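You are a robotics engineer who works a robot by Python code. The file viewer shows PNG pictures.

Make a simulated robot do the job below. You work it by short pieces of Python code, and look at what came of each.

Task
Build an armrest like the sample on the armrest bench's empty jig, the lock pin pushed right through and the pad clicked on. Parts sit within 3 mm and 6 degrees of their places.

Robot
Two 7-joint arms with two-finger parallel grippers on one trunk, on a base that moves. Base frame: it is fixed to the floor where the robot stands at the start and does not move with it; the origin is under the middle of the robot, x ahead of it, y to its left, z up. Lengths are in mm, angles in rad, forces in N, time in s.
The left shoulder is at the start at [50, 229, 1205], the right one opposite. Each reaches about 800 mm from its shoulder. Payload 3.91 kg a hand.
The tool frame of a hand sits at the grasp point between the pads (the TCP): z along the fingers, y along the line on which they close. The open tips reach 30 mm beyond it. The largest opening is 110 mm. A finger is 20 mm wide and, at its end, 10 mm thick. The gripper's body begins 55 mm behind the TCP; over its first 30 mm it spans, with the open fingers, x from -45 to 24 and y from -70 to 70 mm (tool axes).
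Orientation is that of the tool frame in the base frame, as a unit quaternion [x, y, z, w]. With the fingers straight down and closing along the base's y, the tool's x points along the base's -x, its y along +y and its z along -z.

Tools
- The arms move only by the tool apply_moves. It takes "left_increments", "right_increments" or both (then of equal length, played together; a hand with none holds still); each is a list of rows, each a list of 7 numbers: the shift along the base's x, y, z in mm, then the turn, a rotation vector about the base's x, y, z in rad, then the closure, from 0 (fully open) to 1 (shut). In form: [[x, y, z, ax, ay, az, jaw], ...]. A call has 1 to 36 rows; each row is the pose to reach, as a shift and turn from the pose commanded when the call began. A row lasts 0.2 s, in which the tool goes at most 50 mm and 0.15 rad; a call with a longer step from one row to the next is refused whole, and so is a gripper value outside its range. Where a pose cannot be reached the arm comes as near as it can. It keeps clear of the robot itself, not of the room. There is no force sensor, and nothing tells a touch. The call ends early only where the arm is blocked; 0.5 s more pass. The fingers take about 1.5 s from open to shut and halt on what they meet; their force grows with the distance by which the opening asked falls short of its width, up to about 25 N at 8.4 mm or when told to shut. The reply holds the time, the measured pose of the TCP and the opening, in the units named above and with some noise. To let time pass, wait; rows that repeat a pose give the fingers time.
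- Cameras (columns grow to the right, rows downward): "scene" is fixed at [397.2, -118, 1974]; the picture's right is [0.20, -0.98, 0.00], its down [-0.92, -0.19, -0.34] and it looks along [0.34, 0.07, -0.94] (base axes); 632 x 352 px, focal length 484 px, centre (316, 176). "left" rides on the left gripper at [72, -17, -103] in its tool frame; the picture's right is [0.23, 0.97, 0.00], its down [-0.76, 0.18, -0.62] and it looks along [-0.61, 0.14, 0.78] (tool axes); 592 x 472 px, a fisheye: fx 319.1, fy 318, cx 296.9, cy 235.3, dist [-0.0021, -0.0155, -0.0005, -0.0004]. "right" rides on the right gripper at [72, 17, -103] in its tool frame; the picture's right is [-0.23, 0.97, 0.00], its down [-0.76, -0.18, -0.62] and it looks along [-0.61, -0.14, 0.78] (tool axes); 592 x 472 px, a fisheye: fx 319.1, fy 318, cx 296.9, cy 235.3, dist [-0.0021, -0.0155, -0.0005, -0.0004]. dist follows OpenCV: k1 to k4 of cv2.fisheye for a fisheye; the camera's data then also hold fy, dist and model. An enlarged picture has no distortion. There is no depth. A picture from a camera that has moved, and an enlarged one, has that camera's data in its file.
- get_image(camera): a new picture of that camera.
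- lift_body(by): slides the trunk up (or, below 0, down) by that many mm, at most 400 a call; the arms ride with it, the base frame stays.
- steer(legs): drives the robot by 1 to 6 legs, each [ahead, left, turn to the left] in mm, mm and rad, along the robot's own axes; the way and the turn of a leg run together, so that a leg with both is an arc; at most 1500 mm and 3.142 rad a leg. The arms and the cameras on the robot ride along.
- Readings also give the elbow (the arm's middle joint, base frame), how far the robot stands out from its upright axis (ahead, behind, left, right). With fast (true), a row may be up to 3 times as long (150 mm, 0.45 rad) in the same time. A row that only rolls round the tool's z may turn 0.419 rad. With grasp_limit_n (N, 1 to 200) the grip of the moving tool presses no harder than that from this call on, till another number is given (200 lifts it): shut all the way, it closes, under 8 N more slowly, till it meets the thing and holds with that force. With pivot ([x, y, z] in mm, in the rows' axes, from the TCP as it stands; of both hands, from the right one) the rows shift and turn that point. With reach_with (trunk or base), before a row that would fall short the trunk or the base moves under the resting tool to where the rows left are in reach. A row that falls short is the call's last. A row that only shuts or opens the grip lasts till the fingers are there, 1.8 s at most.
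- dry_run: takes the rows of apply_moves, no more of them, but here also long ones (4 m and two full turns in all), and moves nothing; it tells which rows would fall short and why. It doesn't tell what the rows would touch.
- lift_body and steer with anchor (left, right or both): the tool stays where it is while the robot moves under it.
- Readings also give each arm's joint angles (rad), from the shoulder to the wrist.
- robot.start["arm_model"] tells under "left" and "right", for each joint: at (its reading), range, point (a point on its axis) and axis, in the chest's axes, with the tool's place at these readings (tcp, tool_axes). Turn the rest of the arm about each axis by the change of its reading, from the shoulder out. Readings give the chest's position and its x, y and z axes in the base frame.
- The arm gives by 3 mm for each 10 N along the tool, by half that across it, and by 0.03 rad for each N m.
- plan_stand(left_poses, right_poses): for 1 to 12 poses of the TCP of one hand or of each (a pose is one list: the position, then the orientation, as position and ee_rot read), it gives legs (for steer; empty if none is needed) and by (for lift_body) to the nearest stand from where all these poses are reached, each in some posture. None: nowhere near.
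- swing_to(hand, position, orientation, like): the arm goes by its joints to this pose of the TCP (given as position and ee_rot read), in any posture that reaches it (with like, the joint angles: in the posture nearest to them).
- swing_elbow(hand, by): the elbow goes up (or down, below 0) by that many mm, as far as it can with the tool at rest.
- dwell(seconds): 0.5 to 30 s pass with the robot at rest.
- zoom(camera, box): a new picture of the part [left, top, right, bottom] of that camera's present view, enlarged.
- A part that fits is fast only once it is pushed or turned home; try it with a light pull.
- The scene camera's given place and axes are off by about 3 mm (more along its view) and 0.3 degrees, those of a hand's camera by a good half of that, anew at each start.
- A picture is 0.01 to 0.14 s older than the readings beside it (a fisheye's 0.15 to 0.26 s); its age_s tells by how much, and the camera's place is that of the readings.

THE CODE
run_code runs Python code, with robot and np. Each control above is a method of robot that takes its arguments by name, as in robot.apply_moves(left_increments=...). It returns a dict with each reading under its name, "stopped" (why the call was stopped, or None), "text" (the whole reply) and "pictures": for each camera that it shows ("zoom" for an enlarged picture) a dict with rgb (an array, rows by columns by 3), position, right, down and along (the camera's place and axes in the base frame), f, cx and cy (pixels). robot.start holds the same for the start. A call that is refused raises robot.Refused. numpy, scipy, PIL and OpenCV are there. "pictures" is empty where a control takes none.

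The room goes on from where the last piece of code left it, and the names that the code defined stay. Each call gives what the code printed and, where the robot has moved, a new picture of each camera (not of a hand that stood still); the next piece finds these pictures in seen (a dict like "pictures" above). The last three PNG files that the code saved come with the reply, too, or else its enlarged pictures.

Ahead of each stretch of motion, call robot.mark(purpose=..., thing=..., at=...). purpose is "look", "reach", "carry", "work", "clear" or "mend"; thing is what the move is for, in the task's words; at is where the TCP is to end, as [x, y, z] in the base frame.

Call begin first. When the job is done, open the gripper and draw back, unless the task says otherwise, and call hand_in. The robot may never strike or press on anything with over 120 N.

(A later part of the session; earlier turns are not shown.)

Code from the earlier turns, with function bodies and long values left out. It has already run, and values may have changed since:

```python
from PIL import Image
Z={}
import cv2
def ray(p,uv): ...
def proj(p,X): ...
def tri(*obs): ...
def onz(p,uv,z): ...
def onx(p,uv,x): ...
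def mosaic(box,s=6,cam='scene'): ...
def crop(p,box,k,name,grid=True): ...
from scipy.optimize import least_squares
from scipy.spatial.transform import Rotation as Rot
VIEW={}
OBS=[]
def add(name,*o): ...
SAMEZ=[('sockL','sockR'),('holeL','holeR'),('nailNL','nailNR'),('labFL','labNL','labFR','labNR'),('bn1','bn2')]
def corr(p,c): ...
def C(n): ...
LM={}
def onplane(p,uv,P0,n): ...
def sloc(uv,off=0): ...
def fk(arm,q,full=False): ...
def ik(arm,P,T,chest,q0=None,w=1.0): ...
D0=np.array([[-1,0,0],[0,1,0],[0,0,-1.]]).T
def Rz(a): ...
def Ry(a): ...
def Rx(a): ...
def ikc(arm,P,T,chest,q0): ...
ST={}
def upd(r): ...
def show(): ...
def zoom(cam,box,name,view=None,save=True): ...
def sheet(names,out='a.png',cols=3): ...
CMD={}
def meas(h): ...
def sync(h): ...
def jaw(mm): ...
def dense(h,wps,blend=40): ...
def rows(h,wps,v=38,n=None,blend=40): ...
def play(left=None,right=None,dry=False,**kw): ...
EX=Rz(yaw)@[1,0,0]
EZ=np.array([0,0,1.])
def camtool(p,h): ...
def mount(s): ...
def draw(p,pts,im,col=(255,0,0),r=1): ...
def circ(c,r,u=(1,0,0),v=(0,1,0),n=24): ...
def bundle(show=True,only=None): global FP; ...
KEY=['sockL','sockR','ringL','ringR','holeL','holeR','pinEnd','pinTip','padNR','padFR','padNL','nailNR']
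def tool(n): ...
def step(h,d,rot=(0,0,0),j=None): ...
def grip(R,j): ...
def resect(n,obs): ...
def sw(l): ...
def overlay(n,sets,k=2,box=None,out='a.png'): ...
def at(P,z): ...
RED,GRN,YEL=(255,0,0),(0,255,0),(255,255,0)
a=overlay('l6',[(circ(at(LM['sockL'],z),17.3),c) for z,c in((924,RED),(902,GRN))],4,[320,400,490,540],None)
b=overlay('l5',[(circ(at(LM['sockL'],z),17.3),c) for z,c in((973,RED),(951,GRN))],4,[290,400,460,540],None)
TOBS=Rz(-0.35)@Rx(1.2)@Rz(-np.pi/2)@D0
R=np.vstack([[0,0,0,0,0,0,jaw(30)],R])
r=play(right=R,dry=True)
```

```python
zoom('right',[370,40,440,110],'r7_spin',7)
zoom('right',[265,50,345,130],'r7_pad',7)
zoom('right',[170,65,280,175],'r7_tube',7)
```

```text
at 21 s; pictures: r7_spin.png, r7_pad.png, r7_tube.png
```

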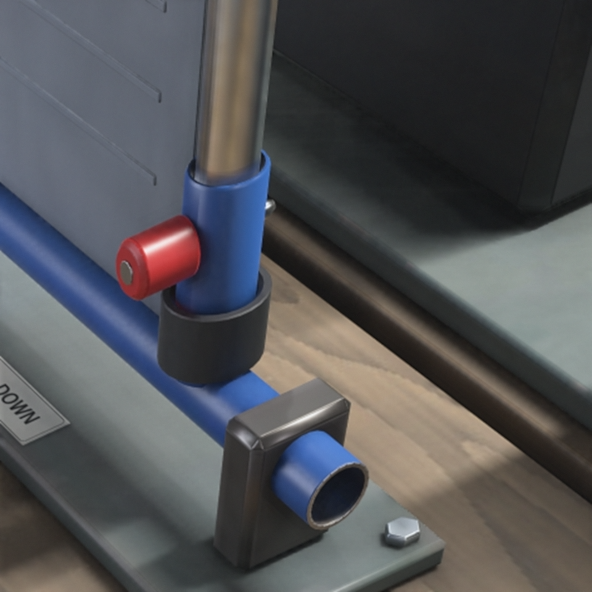

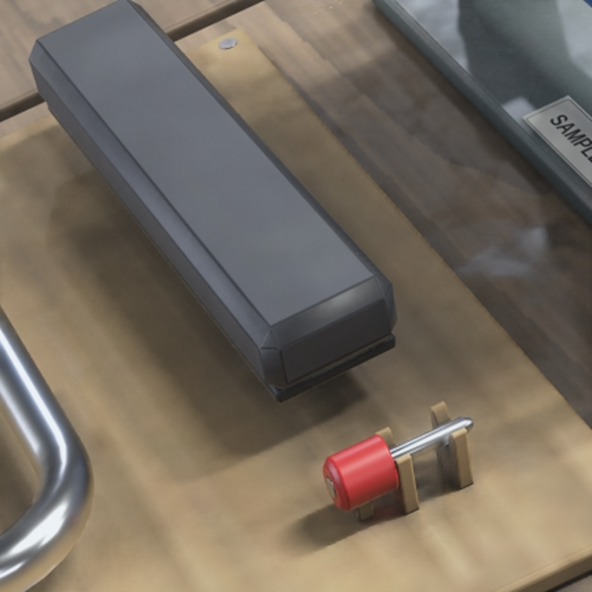

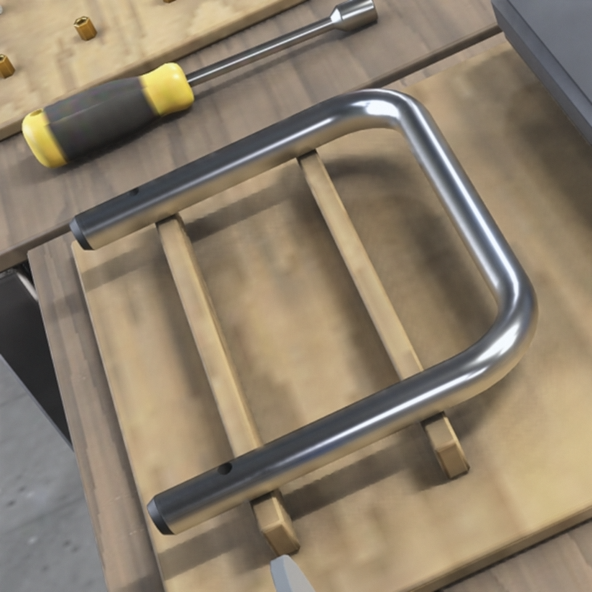

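```python
add('nailFL',('r7_pad',(228,44)))
add('padNR',('r7_pad',(270.5,325)))
add('padFR',('r7_pad',(375,275)))
add('pinEnd',('r7_pad',(330,488)))
add('pinTip',('r7_pad',(472,422)))
add('holeR',('r7_tube',(224.5,467.5)))
add('holeL',('r7_tube',(135,190.5)))
add('sboltRf',('smp',(1299,817)),('r7_spin',(402,527)))
add('spinEnd',('smp',(1020,820.5)),('r7_spin',(125,273)))
add('ssockR',('smp',(1050,691)),('r7_spin',(230.5,166)))
add('phFar',('r2_jR',(199,338.5)))
add('phNear',('r_jigR',(186.5,391)))
OBS[:]=[o for o in OBS if o[0] not in('phFar','phNear') and not(o[0]=='padNL')]
SAMEZ[0]=('sockL','sockR','ssockR');SAMEZ[5]=SAMEZ[5]+('sboltRf',)
KEY+=['spinEnd','ssockR']
bundle(only=KEY)
JC=(LM['sockL']+LM['sockR'])/2
print('socket holes',onplane(C('r_jigR'),(186.5,391),LM['sockR']-12.3*EX,EX),onplane(C('r2_jR'),(199,338.5),LM['sockR']+12.3*EX,EX))
def tube_lines(O,u,w,Lb,half=120.8,rb=32):
    """O: middle of the bar's axis; u: from bar to tips; w: along bar"""
    pts=[O+w*half+u*s for s in np.linspace(Lb,rb,12)]
    pts+=[O+w*(half-rb+rb*np.cos(t))+u*(rb-rb*np.sin(t)) for t in np.linspace(0,np.pi/2,6)[1:-1]]
    pts+=[O+w*s for s in np.linspace(half-rb,-half+rb,14)]
    pts+=[O-w*(half-rb+rb*np.sin(t))+u*(rb-rb*np.cos(t)) for t in np.linspace(0,np.pi/2,6)[1:-1]]
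    pts+=[O-w*half+u*s for s in np.linspace(rb,Lb,12)]
    return np.array(pts)
def sil(n,pts,r):
    c=C(n)['position'];t=np.gradient(pts,axis=0);m=np.cross(t,pts-c);m/=np.linalg.norm(m,axis=1)[:,None]
    return np.vstack([pts+r*m,pts-r*m])
HC=(LM['holeL']+LM['holeR'])/2;w=LM['holeL']-LM['holeR'];w/=np.linalg.norm(w);u=-np.cross(w,EZ)
O=at(HC,HC[2]-9.3)-u*152.5;print(O,w)
T0=tube_lines(O,u,w,186)
a=overlay('tr',[(sil('tr',T0,9.6),RED),(circ(O+w*120.8+u*186,9.6,w,EZ)+circ(O-w*120.8+u*186,9.6,w,EZ),GRN)],1,[100,400,1150,1250],None)
b=overlay('r7_tube',[(sil('r7_tube',T0,9.6),RED),(circ(O+w*120.8+u*186,9.6,w,EZ)+circ(O-w*120.8+u*186,9.6,w,EZ),GRN)],1.7,[40,70,560,570],None)
Image.fromarray(np.hstack([a,b[:850]])).save('a.png')
```

```text
big ssockR smp [ 1.17 -4.3 ]
cost 67.15211157270998 155 finger [ 9.67 29.33  0.76]
scene [-0.6   0.75  2.23  5.22 -3.6   0.96] [1.43 1.44 1.24 1.33 1.25 0.94]
left [ 0.31  1.27  1.51 -0.93  2.31 -5.98] [0.22 0.44 0.55 1.35 1.25 0.86]
right [ 0.73  1.14 -4.41 -2.93  0.35 -0.16] [0.18 0.44 0.58 1.1  1.   0.86]
('left', 0) [-0.21  0.31  0.21 -0.01 -0.97 -0.77]
('left', 1) [ 0.01  1.11 -0.91 -0.65  1.31  0.35]
('right', 0) [ 0.84  0.02  0.14 -0.23 -0.89  0.62]
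('right', 1) [ 0.07 -0.85 -0.8   0.77  0.9  -0.9 ]
('right', 2) [-0.36  0.15  0.42 -0.51  0.28 -1.55]
('right', 7) [ 1.37  0.76  0.4  -0.56  0.75  0.82]
holeL [589.24 323.4  897.6 ] [0.59 0.72 0.92]
holeR [578.66  82.9  897.63] [0.52 0.47 0.91]
nailNR [531.93  19.65 859.1 ] [0.52 0.47 0.99]
padFR [851.1  109.67 901.97] [0.74 0.53 0.87]
padNR [812.76 110.04 902.03] [0.69 0.52 0.87]
pinEnd [804.52  58.16 874.83] [0.69 0.51 0.93]
pinTip [855.97  56.17 874.62] [0.73 0.53 0.92]
ringL [ 857.14 -124.63  890.16] [0.71 0.56 1.01]
ringR [ 847.5  -366.2   890.09] [0.67 0.75 1.01]
sockL [ 606.45 -114.17  965.22] [0.48 0.42 0.83]
sockR [ 596.24 -354.85  965.17] [0.54 0.64 0.84]
spinEnd [960.39  31.65 946.4 ] [0.87 0.66 0.93]
ssockR [994.41  29.33 965.23] [0.97 0.71 0.83]
socket holes [ 583.96 -354.2   945.72] [ 608.57 -354.45  948.58]
[736.3  196.45 888.31] [ 0.04  1.   -0.  ]
at 21 s; pictures: a.png
```

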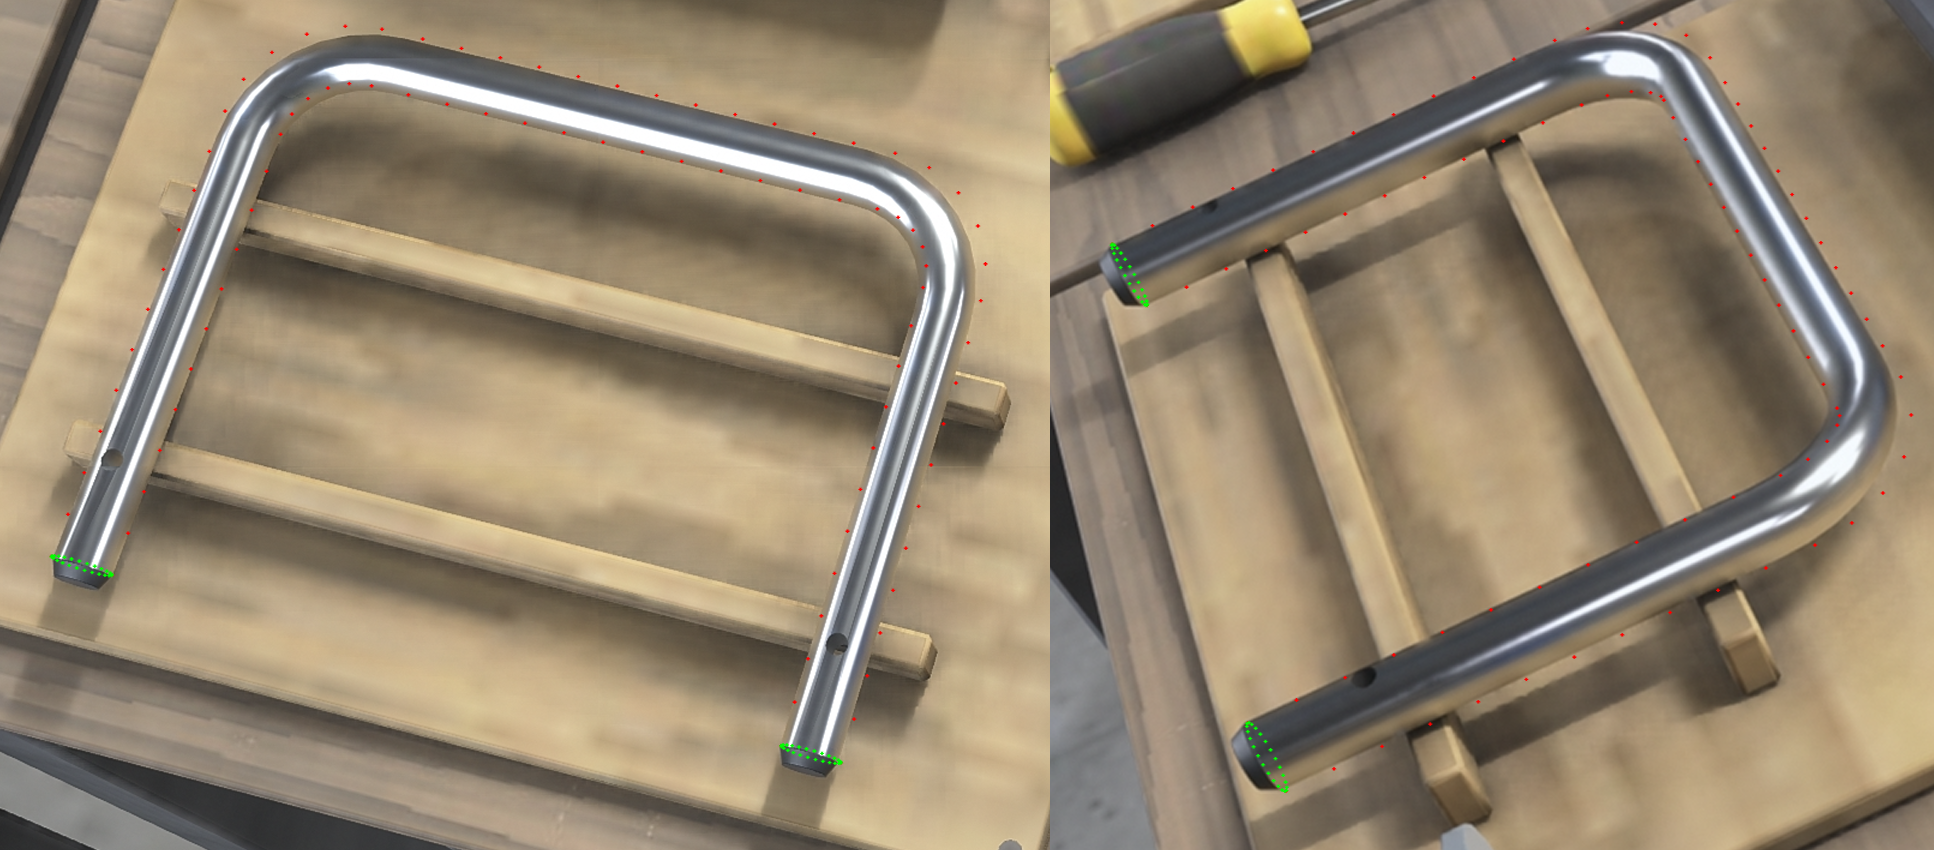

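```python
O=np.array([735.3,196.5,888.5]);tilt=0.25
TT=Rz(-0.044)@Ry(tilt)@Rz(np.pi/2)@D0;print(TT[:,2])
G=O-13*TT[:,2]
CMD['left'][0]=np.array([628.9,178.7,1188.3])
R=rows('left',[(G-130*TT[:,2],TT,jaw(40)),(G-50*TT[:,2],TT,jaw(36))],blend=60)
r=play(left=R,dry=True)
if 'every row' in r['text']:
    robot.mark(purpose='reach',thing='armrest tube',at=G.round().tolist())
    play(left=R)
    zoom('left',[150,0,430,280],'l8',8);zoom('right',[170,55,290,175],'r8',8);zoom('scene',[130,140,290,230],'s8')
```

```text
[-0.25  0.01 -0.97]
every row is in reach
left at [751.9 195.9 951.1] err [1.03 0.09 1.56] mrad [-1.65 -1.78 -2.84] open 36.0 q [ 1.59  0.57 -1.81  1.35 -1.34  1.53 -0.87] chest [252.6, 0.4, 1202.5]
at 26 s; pictures: scene, left, l8.png, r8.png, s8.png
```

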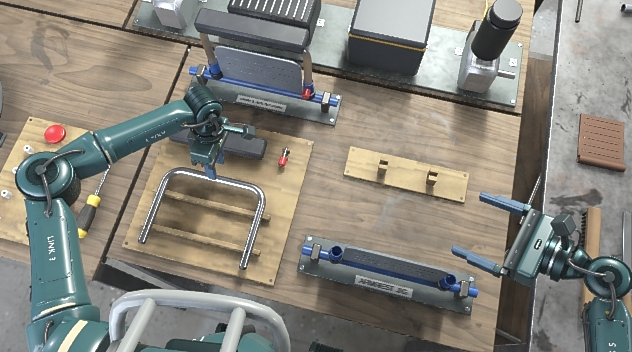

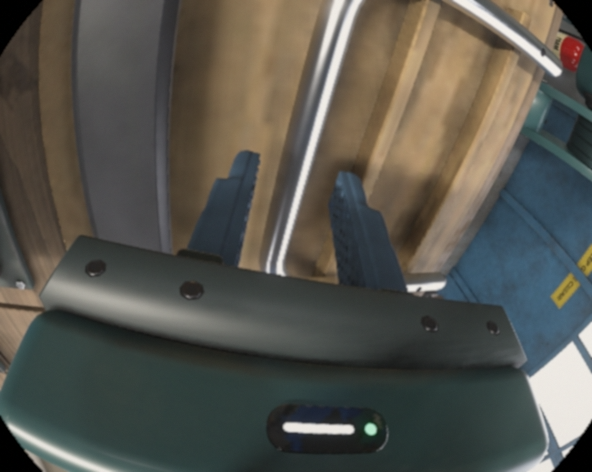

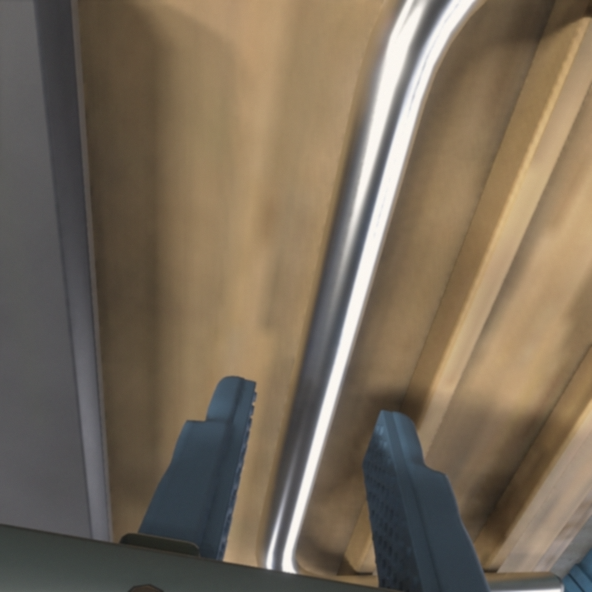

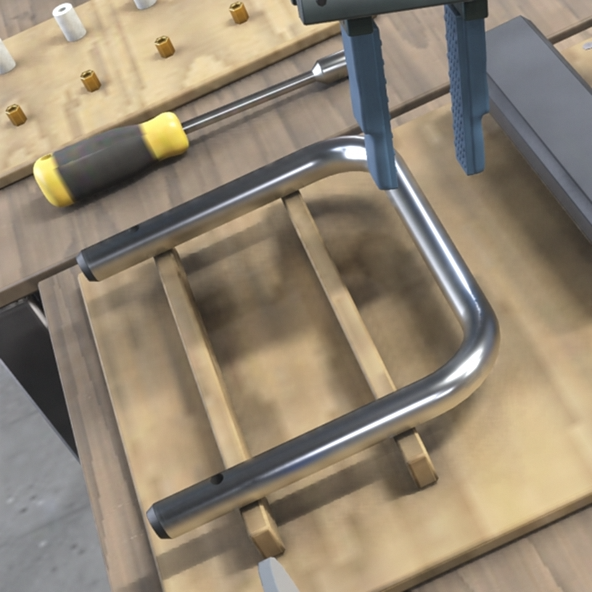

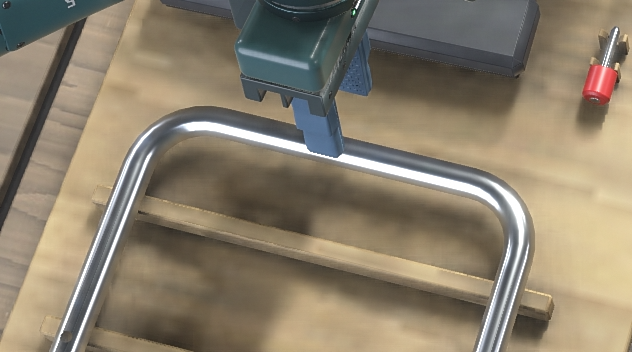

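```python
resect('r8',[('r8','holeR',(216.5,479)),('r8','holeL',(137,228.5))])
Pt,Tt=camtool(Z['l8'],'left');print(Pt,CMD['left'][0],meas('left')[0])
def fingers(P,T,op): return [P+T@[x,sy*(op/2+.7),z] for sy in(-1,1) for x,z in [(-9.7,29.7),(0,29.7),(9.7,29.7),(9.7,15),(-9.7,15),(9.7,0),(-9.7,0)]]
T0=tube_lines(O,u,w,185,rb=38)
a=overlay('l8',[(sil('l8',T0,9.5),RED),(fingers(Pt,Tt,36),GRN)],1.5,None,None)
b=overlay('r8',[(sil('r8',T0,9.5),RED),(fingers(Pt,Tt,36),GRN)],3,[250,60,546,356],None)
Image.fromarray(np.hstack([a,b])).save('a.png')
print(Tt.T@(O-Pt))
```

```text
resect [ 1.11  0.34  0.28 -0.22  0.93 -0.73] 2.0059594603495157
[751.93 196.68 951.29] [750.87 195.81 949.54] [751.9 195.9 951.1]
[ 0.84  0.69 64.94]
at 26 s; pictures: a.png
```

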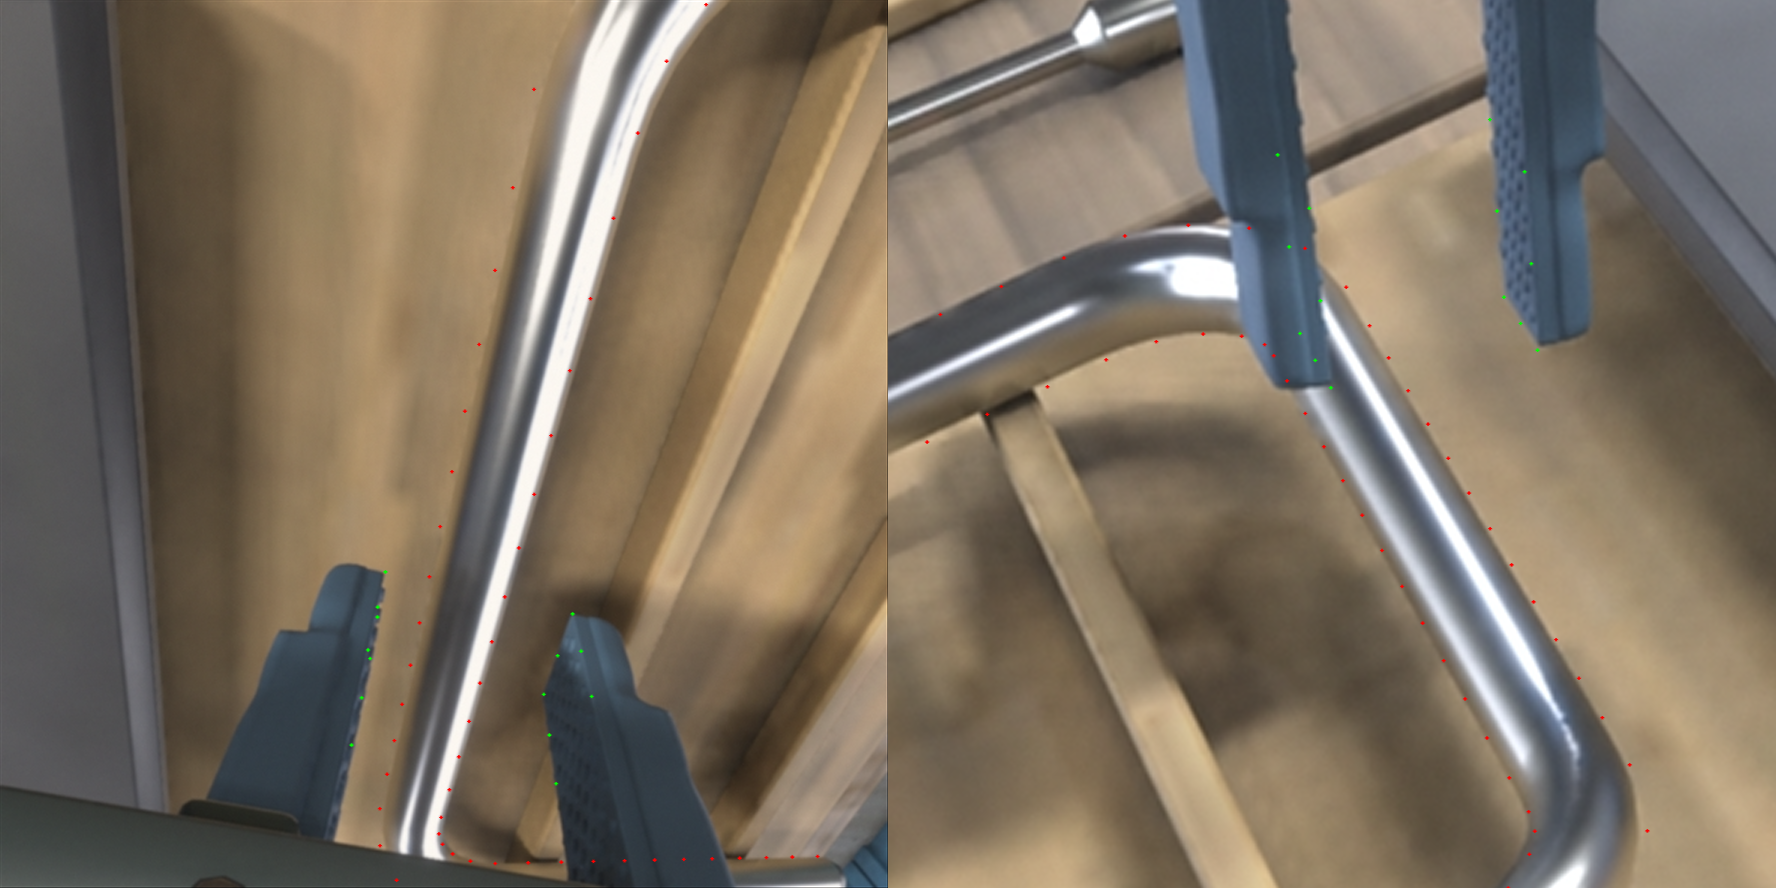

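```python
d=Tt@[0.5,1.3,52]
R=grip(rows('left',[step('left',d,[0.0015,0,.002],jaw(30))],n=6),1.0)
play(left=R)
zoom('left',[150,0,430,280],'l9',9);zoom('right',[170,55,290,175],'r9',9)
```

```text
left at [736.8 194.7 900.1] err [-0.04 -1.17  0.65] mrad [ 1.27 -0.29 -3.99] open 18.0 q [ 1.51  0.58 -1.86  1.38 -1.39  1.43 -0.85] chest [252.6, 0.5, 1202.4]
at 28 s; pictures: scene, left, l9.png, r9.png
```

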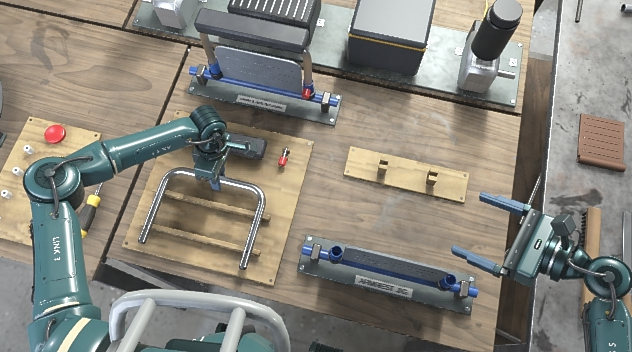

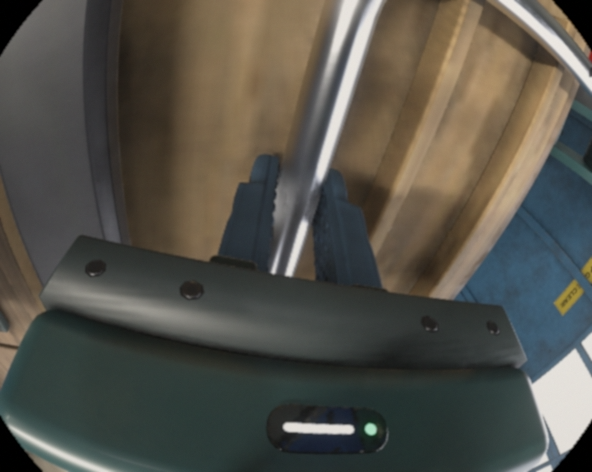

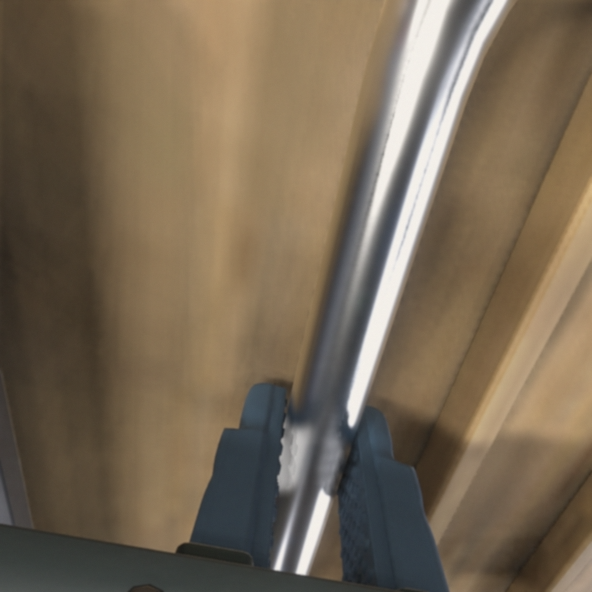

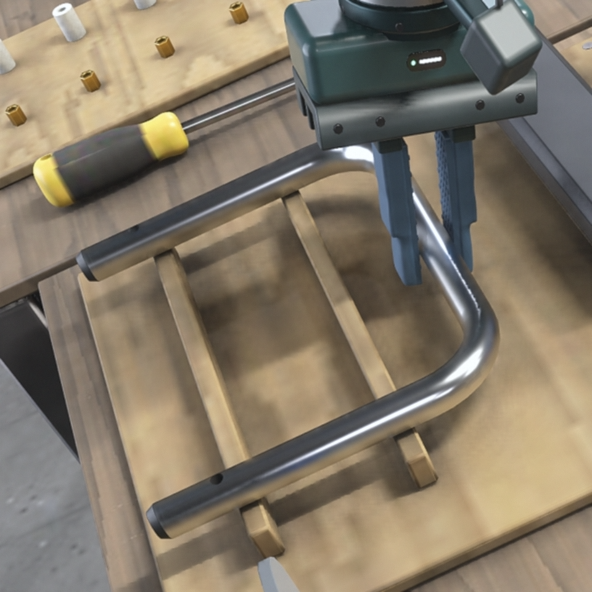

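```python
Pg,Tg=CMD['left'][0].copy(),CMD['left'][1].copy()
bt=Tg.T@(O-Pg);print(bt)
def tubepose(bar,th):
    T=Rot.from_rotvec(-th*w).as_matrix()@Tg
    return (np.array(bar,float)-T@bt,T,None)
R=rows('left',[tubepose(O+[0,0,50],0.12),tubepose([738,150,1100],0.95),tubepose([743,15,1255],np.pi/2)],v=34,blend=60)
print(len(R),R[-1])
r=play(left=R,dry=True)
q=np.array(ST['left_joint angles']);ch=np.array(ST['chest position'])
for e in R[::3].tolist()+[R[-1]]:
    q,er,el=ikc('left',Pg+e[:3],Rot.from_rotvec(e[3:6]).as_matrix()@Tg,ch,q);print(q,er,el)
```

```text
[-0.54 -1.19 11.  ]
25 [  -4.81 -180.95  357.12   -0.07   -1.57    0.      1.  ]
every row is in reach
[ 1.49  0.59 -1.81  1.38 -1.42  1.45 -0.84] 0.0 [ 569.3   386.35 1174.64]
[ 1.56  0.66 -1.79  1.53 -1.46  1.45 -0.76] 0.0 [ 559.47  404.02 1194.6 ]
[ 1.65  0.75 -1.74  1.78 -1.62  1.39 -0.58] 0.0 [ 542.08  426.71 1218.58]
[ 1.74  0.8  -1.71  1.98 -1.8   1.36 -0.4 ] 0.0 [ 529.22  439.02 1237.7 ]
[ 1.83  0.81 -1.71  2.14 -1.99  1.35 -0.22] 0.0 [ 522.61  441.42 1258.87]
[ 1.97  0.71 -1.75  2.2  -2.14  1.38 -0.02] 0.0 [ 532.38  416.61 1295.61]
[ 2.13  0.53 -1.82  2.19 -2.23  1.41  0.17] 0.0 [ 539.57  370.5  1345.46]
[ 2.27  0.37 -1.87  2.13 -2.3   1.43  0.31] 0.0 [ 533.73  323.84 1387.28]
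[ 2.31  0.31 -1.9   2.11 -2.32  1.43  0.35] 0.0 [ 528.36  306.46 1401.43]
[ 2.32  0.31 -1.9   2.11 -2.31  1.43  0.35] 0.0 [ 527.49  306.   1402.59]
at 28 s; pictures: scene
```

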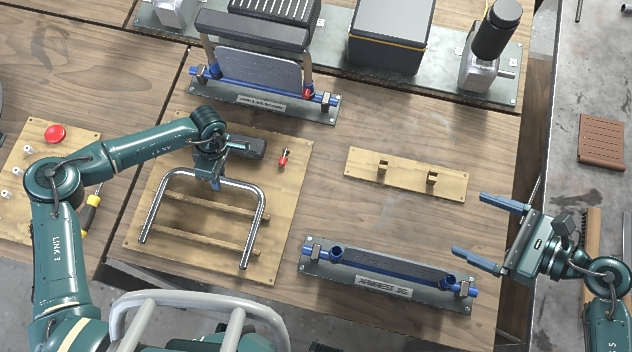

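```python
robot.mark(purpose='carry',thing='armrest tube',at=[590,-235,1101])
play(left=R)
print(ST['stands out'])
```

```text
left at [ 730.6   15.2 1257.9] err [-1.44  0.28  1.33] mrad [ 0.62  2.55 -1.84] open 18.0 q [ 2.07  0.36 -1.68  2.11 -2.44  1.6   0.18] chest [253.3, 0.3, 1206.3]
[513.0, 295.0, 375.0, 594.0]
at 34 s; pictures: scene, left
```

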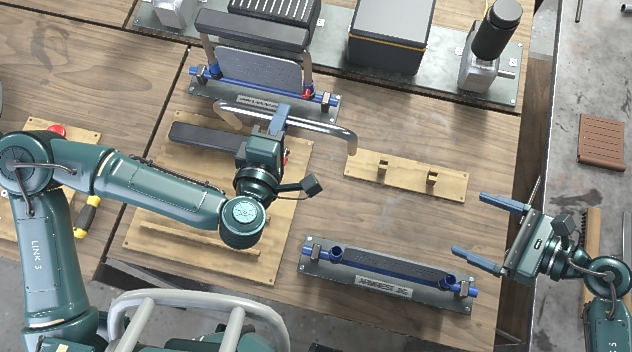

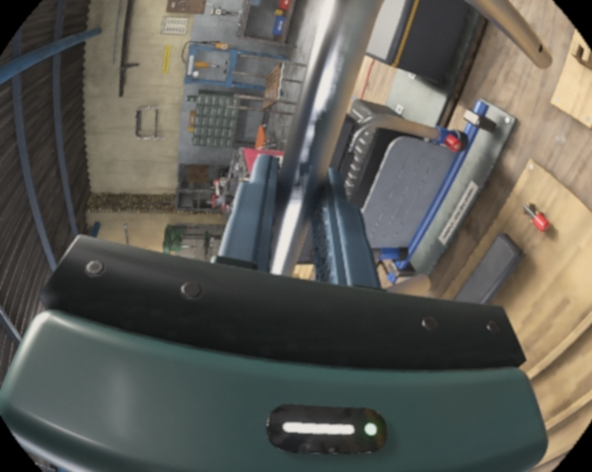

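```python
zoom('left',[490,10,580,100],'l10',10);zoom('scene',[205,85,370,175],'s10')
p=robot.get_image(camera='right')['pictures']['right'];Z['r10']=p;VIEW['r10']=('right',10)
Pt,Tt=camtool(Z['l10'],'left');Pm,Tm=meas('left');Pt=(Pt+Pm)/2
Ob=Pt+Tt@bt;Rg=Tt@Tg.T;ub=Rg@u;wb=Rg@w;print(Ob,ub,wb)
def tubeset(n,Ob,ub,wb):
    nb=np.cross(ub,wb)
    return [(sil(n,tube_lines(Ob,ub,wb,185,half=120.4,rb=38),9.5),RED),(sum([circ(Ob+s*wb*120.4+ub*185,9.5,wb,nb) for s in(-1,1)],[]),GRN)]
a=overlay('l10',tubeset('l10',Ob,ub,wb),1,None,None)
b=overlay('s10',tubeset('s10',Ob,ub,wb),592/352,None,None)
Image.fromarray(np.hstack([a[:591],b[:591]])).save('a.png')
overlay('r10',tubeset('r10',Ob,ub,wb),2,None,'b.png');
```

```text
[ 741.83   15.85 1255.5 ] [-0.  0. -1.] [0.05 1.   0.  ]
at 34 s; pictures: s10.png, a.png, b.png
```

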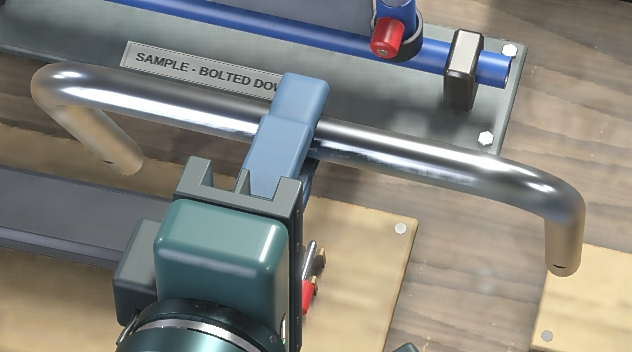

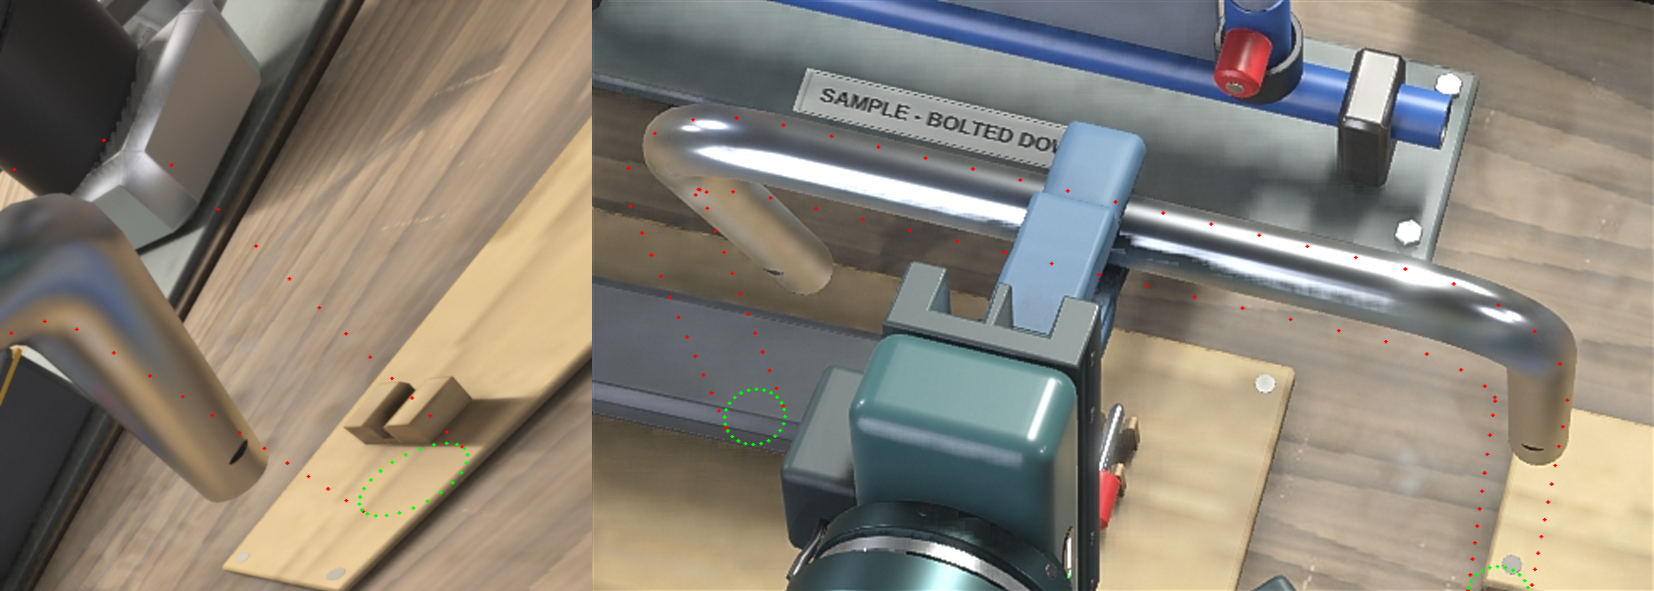

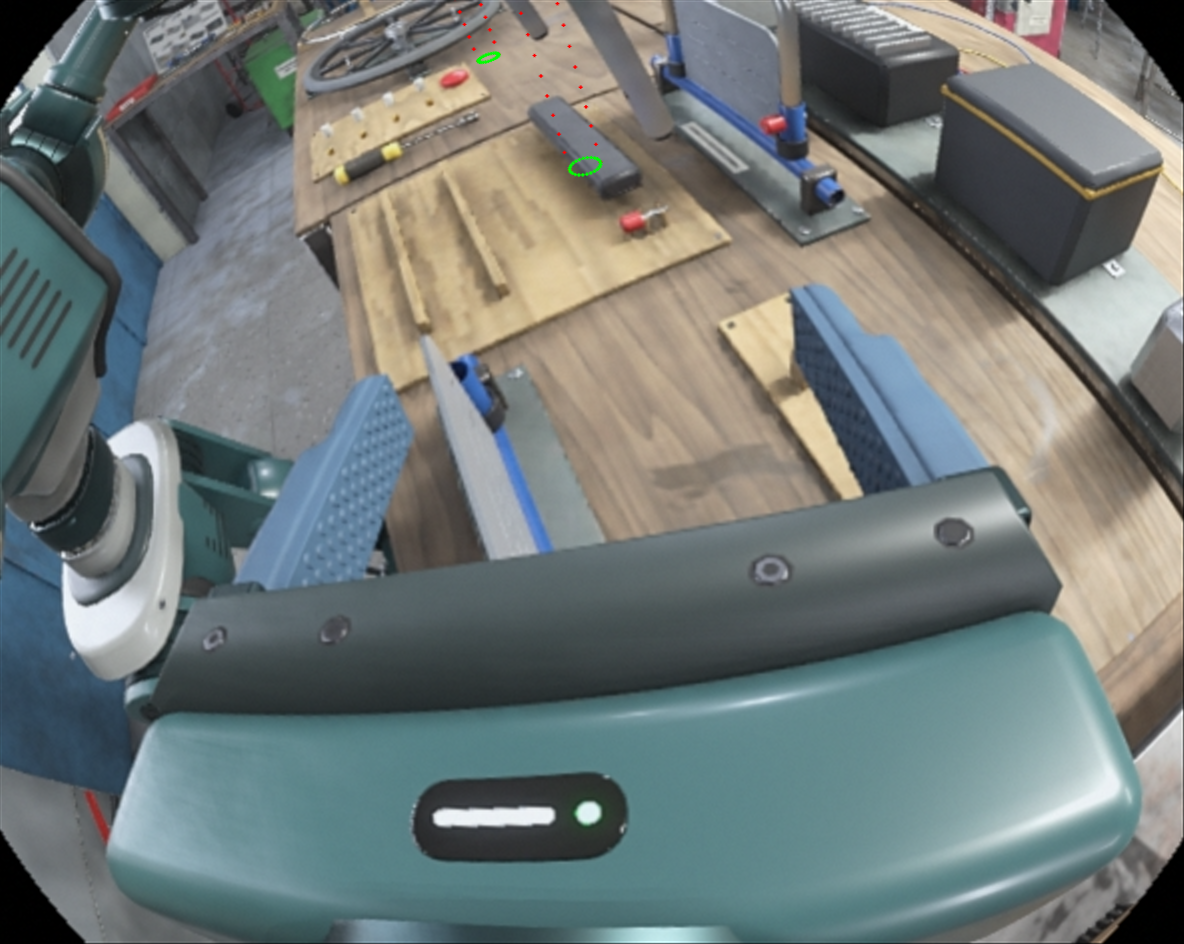

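```python
zoom('right',[245,0,355,90],'r10z',10);zoom('scene',[205,90,300,143],'s10L');zoom('scene',[280,105,375,160],'s10R')
```

```text
at 34 s; pictures: r10z.png, s10L.png, s10R.png
```

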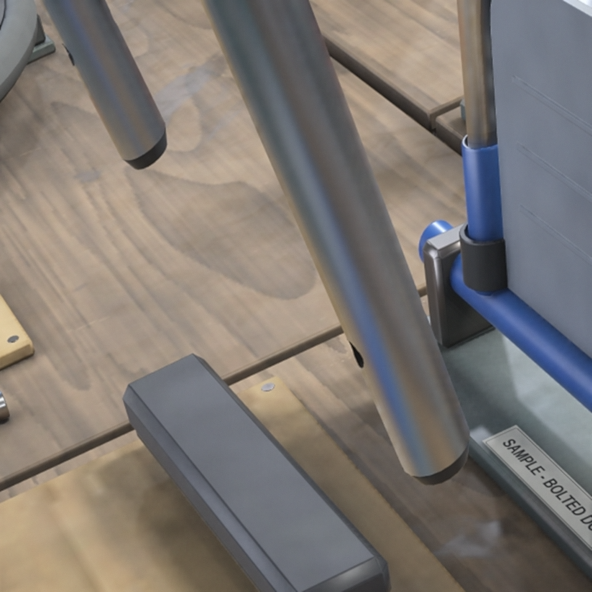

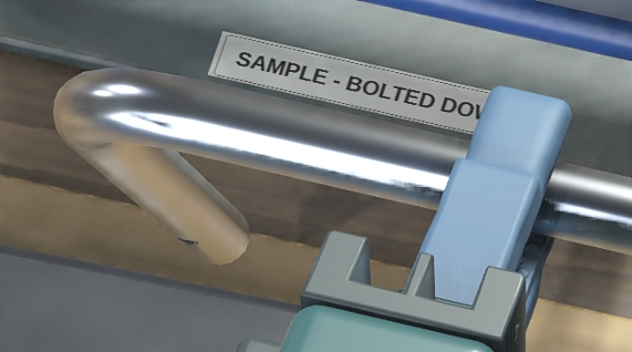

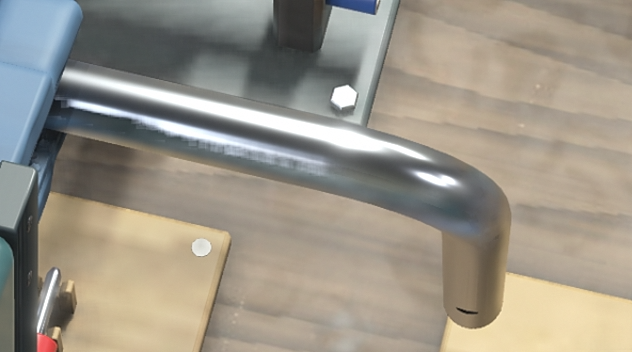

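```python
resect('r10z',[('r10z','nailFL',(267,387)),('r10z','padNR',(305,592)),('r10z','bn2',(13,339.5))][::2])
def fit_tube(O0,u0,w0,tips,edges):
    def un(x):
        Rr=Rot.from_rotvec(x[3:]*1e-2).as_matrix();return O0+x[:3],Rr@u0,Rr@w0
    def f(x):
        Ob,ub,wb=un(x);r=[]
        for n,uv,s in tips:
            o,d=ray(C(n),uv);v=Ob+s*120.4*wb+185*ub-o;e=v-d*(v@d)
            r+=list(e)
        L=tube_lines(Ob,ub,wb,185,half=120.4,rb=38);Ld=np.vstack([np.linspace(L[i],L[i+1],25) for i in range(len(L)-1)])
        for n,uv in edges:
            o,d=ray(C(n),uv);v=Ld-o;e=np.linalg.norm(v-np.outer(v@d,d),axis=1).min();r.append(e-9.5)
        return np.r_[r,x/200]
    s=least_squares(f,np.zeros(6),diff_step=None,loss='soft_l1');print('res',s.fun[:-6]);return un(s.x)
u0=Rot.from_rotvec(-0.3*wb).as_matrix()@ub
Ob,ub,wb=fit_tube(Ob+[5,0,-1],u0,wb,[('r10z',(144.5,142),1),('r10z',(437,452),-1),('s10L',(219,235),1),('s10R',(474,299),-1),('l10',(224,472),-1)],
 [('s10L',(300,105)),('s10L',(290,178)),('s10R',(200,94)),('s10R',(190,162)),('s10L',(53,110)),('s10R',(511,225)),('r10z',(204,2)),('r10z',(311,2))])
print(Ob,np.round(ub,4).tolist(),np.round(wb,4).tolist(),'in tool',Tt.T@(Ob-Pt))
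a=overlay('r10z',tubeset('r10z',Ob,ub,wb),1,None,None)
b=overlay('s10',tubeset('s10',Ob,ub,wb),592/352,None,None)
Image.fromarray(np.hstack([a[:591],b[:591]])).save('a.png')
```

```text
resect [ 0.94  0.69 -0.02 -0.5   0.66  1.63] 2.1537979385816897
res [-0.47  0.08 -0.14  0.53 -0.17  0.11  0.41 -0.2   0.13  0.75  0.52  0.33 -0.98 -0.38 -0.6  -0.24 -0.38 -1.15 -0.23 -0.22 -0.2  -0.7   0.1 ]
[ 746.25   15.63 1252.07] [0.2634, -0.0092, -0.9646] [0.0407, 0.9992, 0.0016] in tool [-0.52  1.02 16.15]
at 34 s; pictures: a.png
```

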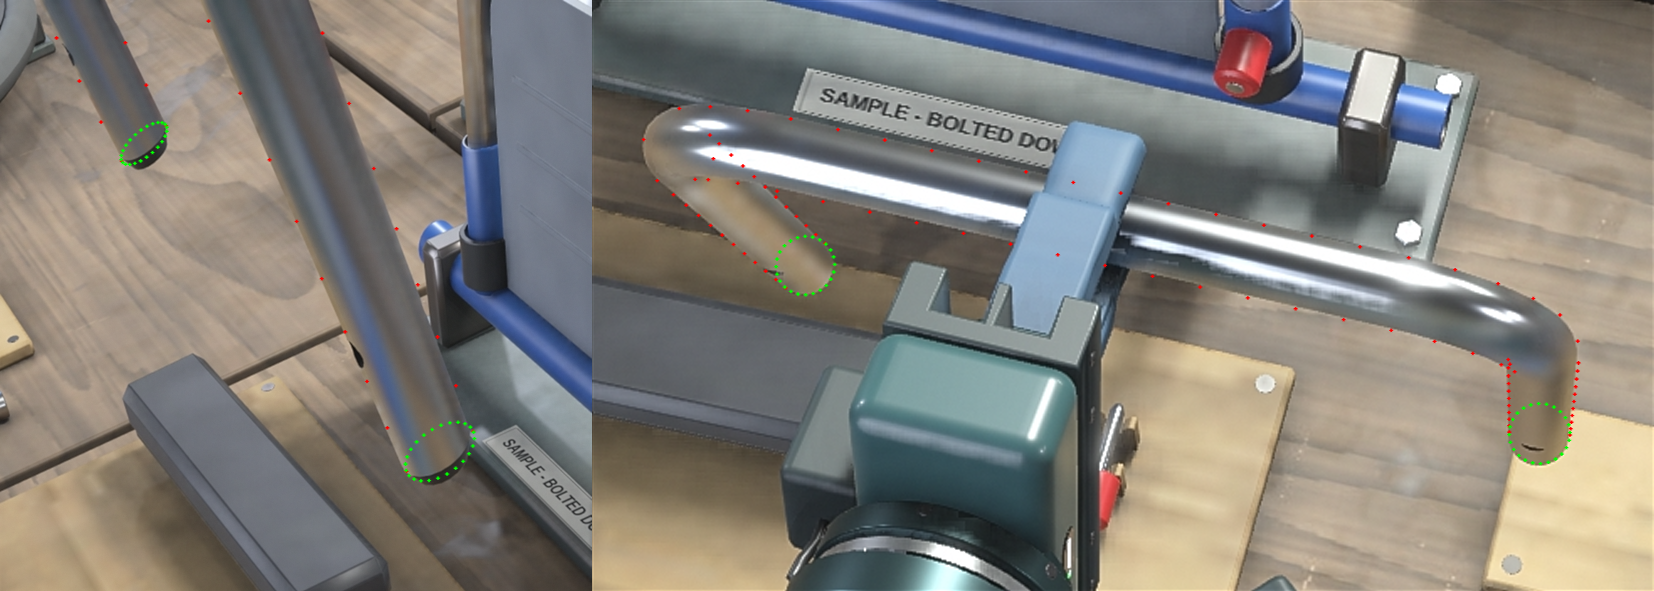

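```python
bt=Tt.T@(Ob-Pt);ut=Tt.T@ub;wt=Tt.T@wb
robot.mark(purpose='carry',thing='armrest tube',at=[587,-235,1106])
b0=np.array(ST['chest position'])
r=upd(robot.steer(legs=[[-146,-250,0]]));show()
sync('left');sync('right')
```

```text
left [ 586.4 -228.8 1255.9] [-0.55, 0.568, -0.44, 0.426] 18.0 [ 2.07  0.36 -1.68  2.11 -2.44  1.6   0.18] [415.1, 75.2, 1347.4]
right [ 509.3 -595.2 1170. ] [0.673, 0.478, 0.46, -0.327] 99.9 [ 1.8   1.67 -1.68  1.81 -0.46  1.18 -1.25] [156.2, -788.3, 1200.1]
t 36.9 base [107.3, -249.6, 0.015] [108.1, -249.0, 1206.9] [512.0, 295.0, 375.0, 594.0]
at 37 s; pictures: scene, right, left
```

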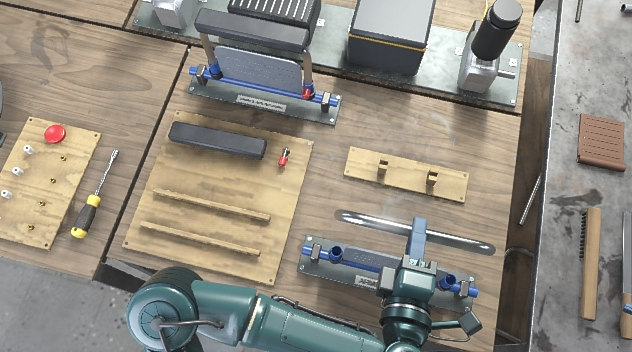

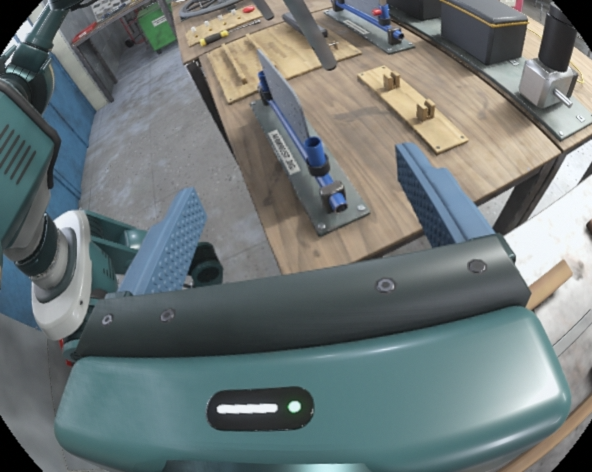

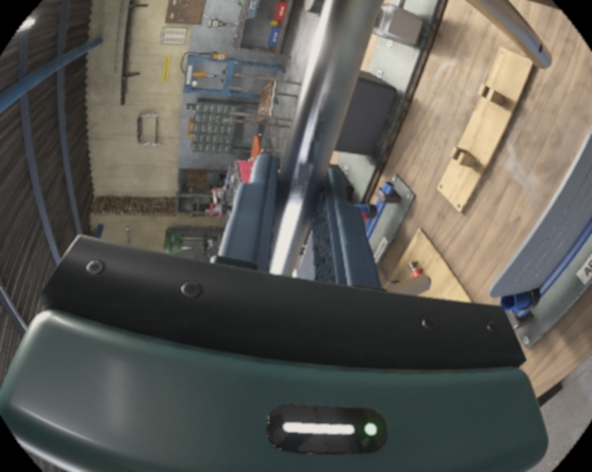

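```python
for h in('left','right'):
    Pc,Tc=camtool(seen[h],h);CMD[h][0]=(CMD[h][0]+Pc)/2
P,T=CMD['left'][:2];Ob=P+T@bt;ub=T@ut;wb=T@wt
wj=LM['sockL']-LM['sockR'];wj[2]=0;wj/=np.linalg.norm(wj);EY=wj;EX=np.cross(EY,EZ);JC=(LM['sockL']+LM['sockR'])/2
def align(ub,wb): return Rot.align_vectors([-EZ,EY],[ub,wb])[0].as_matrix()
Tn=align(ub,wb)@T;print(Ob,JC,Rot.from_matrix(align(ub,wb)).as_rotvec())
R=rows('left',[(at(JC,1238)-Tn@bt,Tn,None),(at(JC,1166)-Tn@bt,Tn,None)],v=26,blend=15)
r=play(left=R,dry=True)
if 'every row' in r['text']:
    play(left=R)
    zoom('right',[280,95,350,175],'r11R',11);zoom('right',[235,35,305,105],'r11L',11);zoom('scene',[310,205,410,261],'s11L');zoom('scene',[410,235,510,295],'s11R')
```

```text
[ 600.41 -228.83 1251.08] [ 601.35 -234.51  965.19] [ 0.01  0.27 -0.01]
every row is in reach
left at [ 589.1 -234.5 1177.5] err [ 1.26 -0.1   2.58] mrad [1.99 2.38 1.34] open 18.0 q [ 1.93  0.35 -1.69  2.06 -2.31  1.53  0.15] chest [108.2, -249.2, 1206.9]
at 40 s; pictures: scene, left, r11L.png, s11L.png, s11R.png
```

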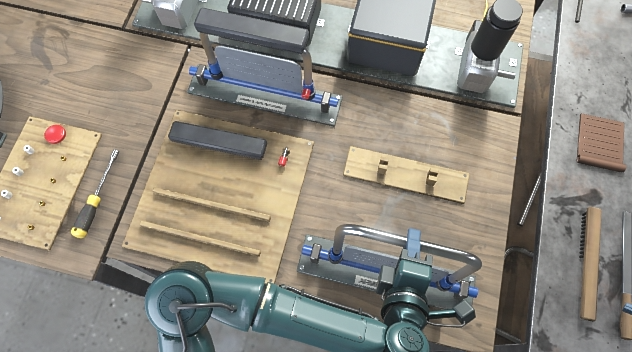

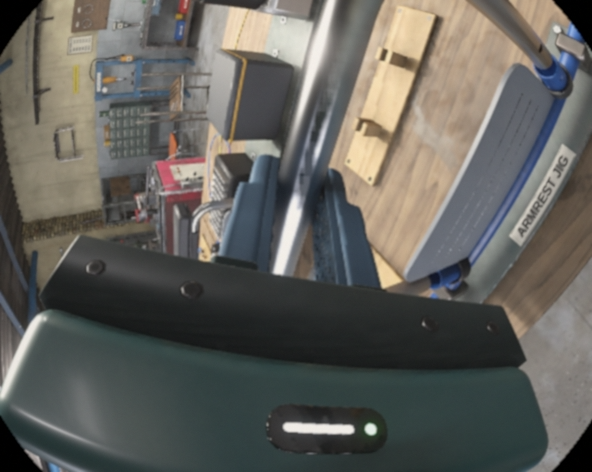

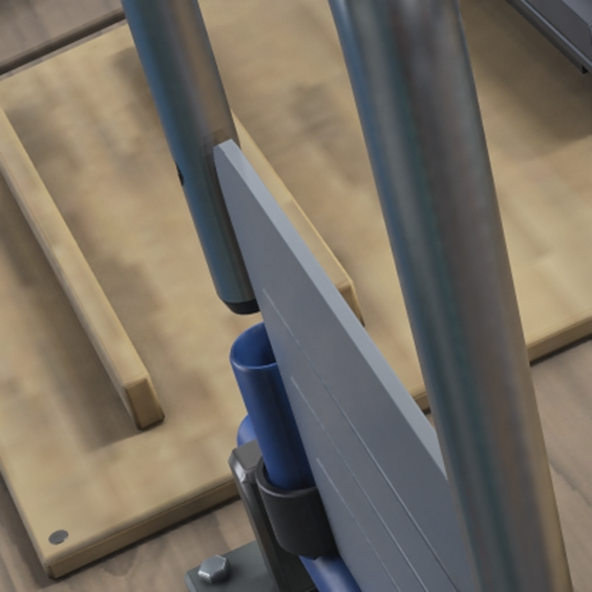

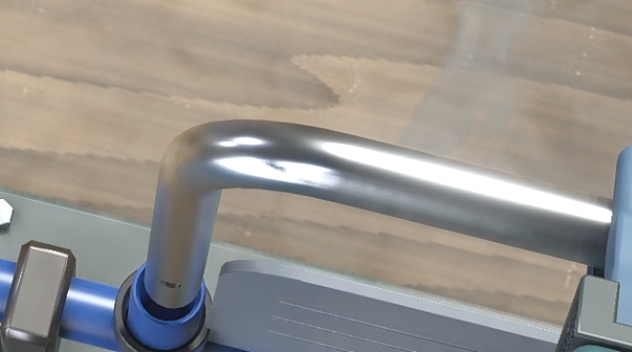

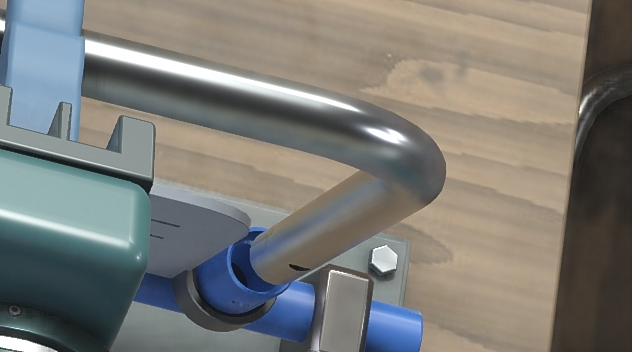

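```python
zoom('right',[305,165,380,240],'r11B',11);zoom('left',[515,30,585,100],'l11',11)
Image.fromarray(Z['r11R']['rgb']).save('r11R.png')
```

```text
at 40 s; pictures: r11B.png, l11.png, r11R.png
```

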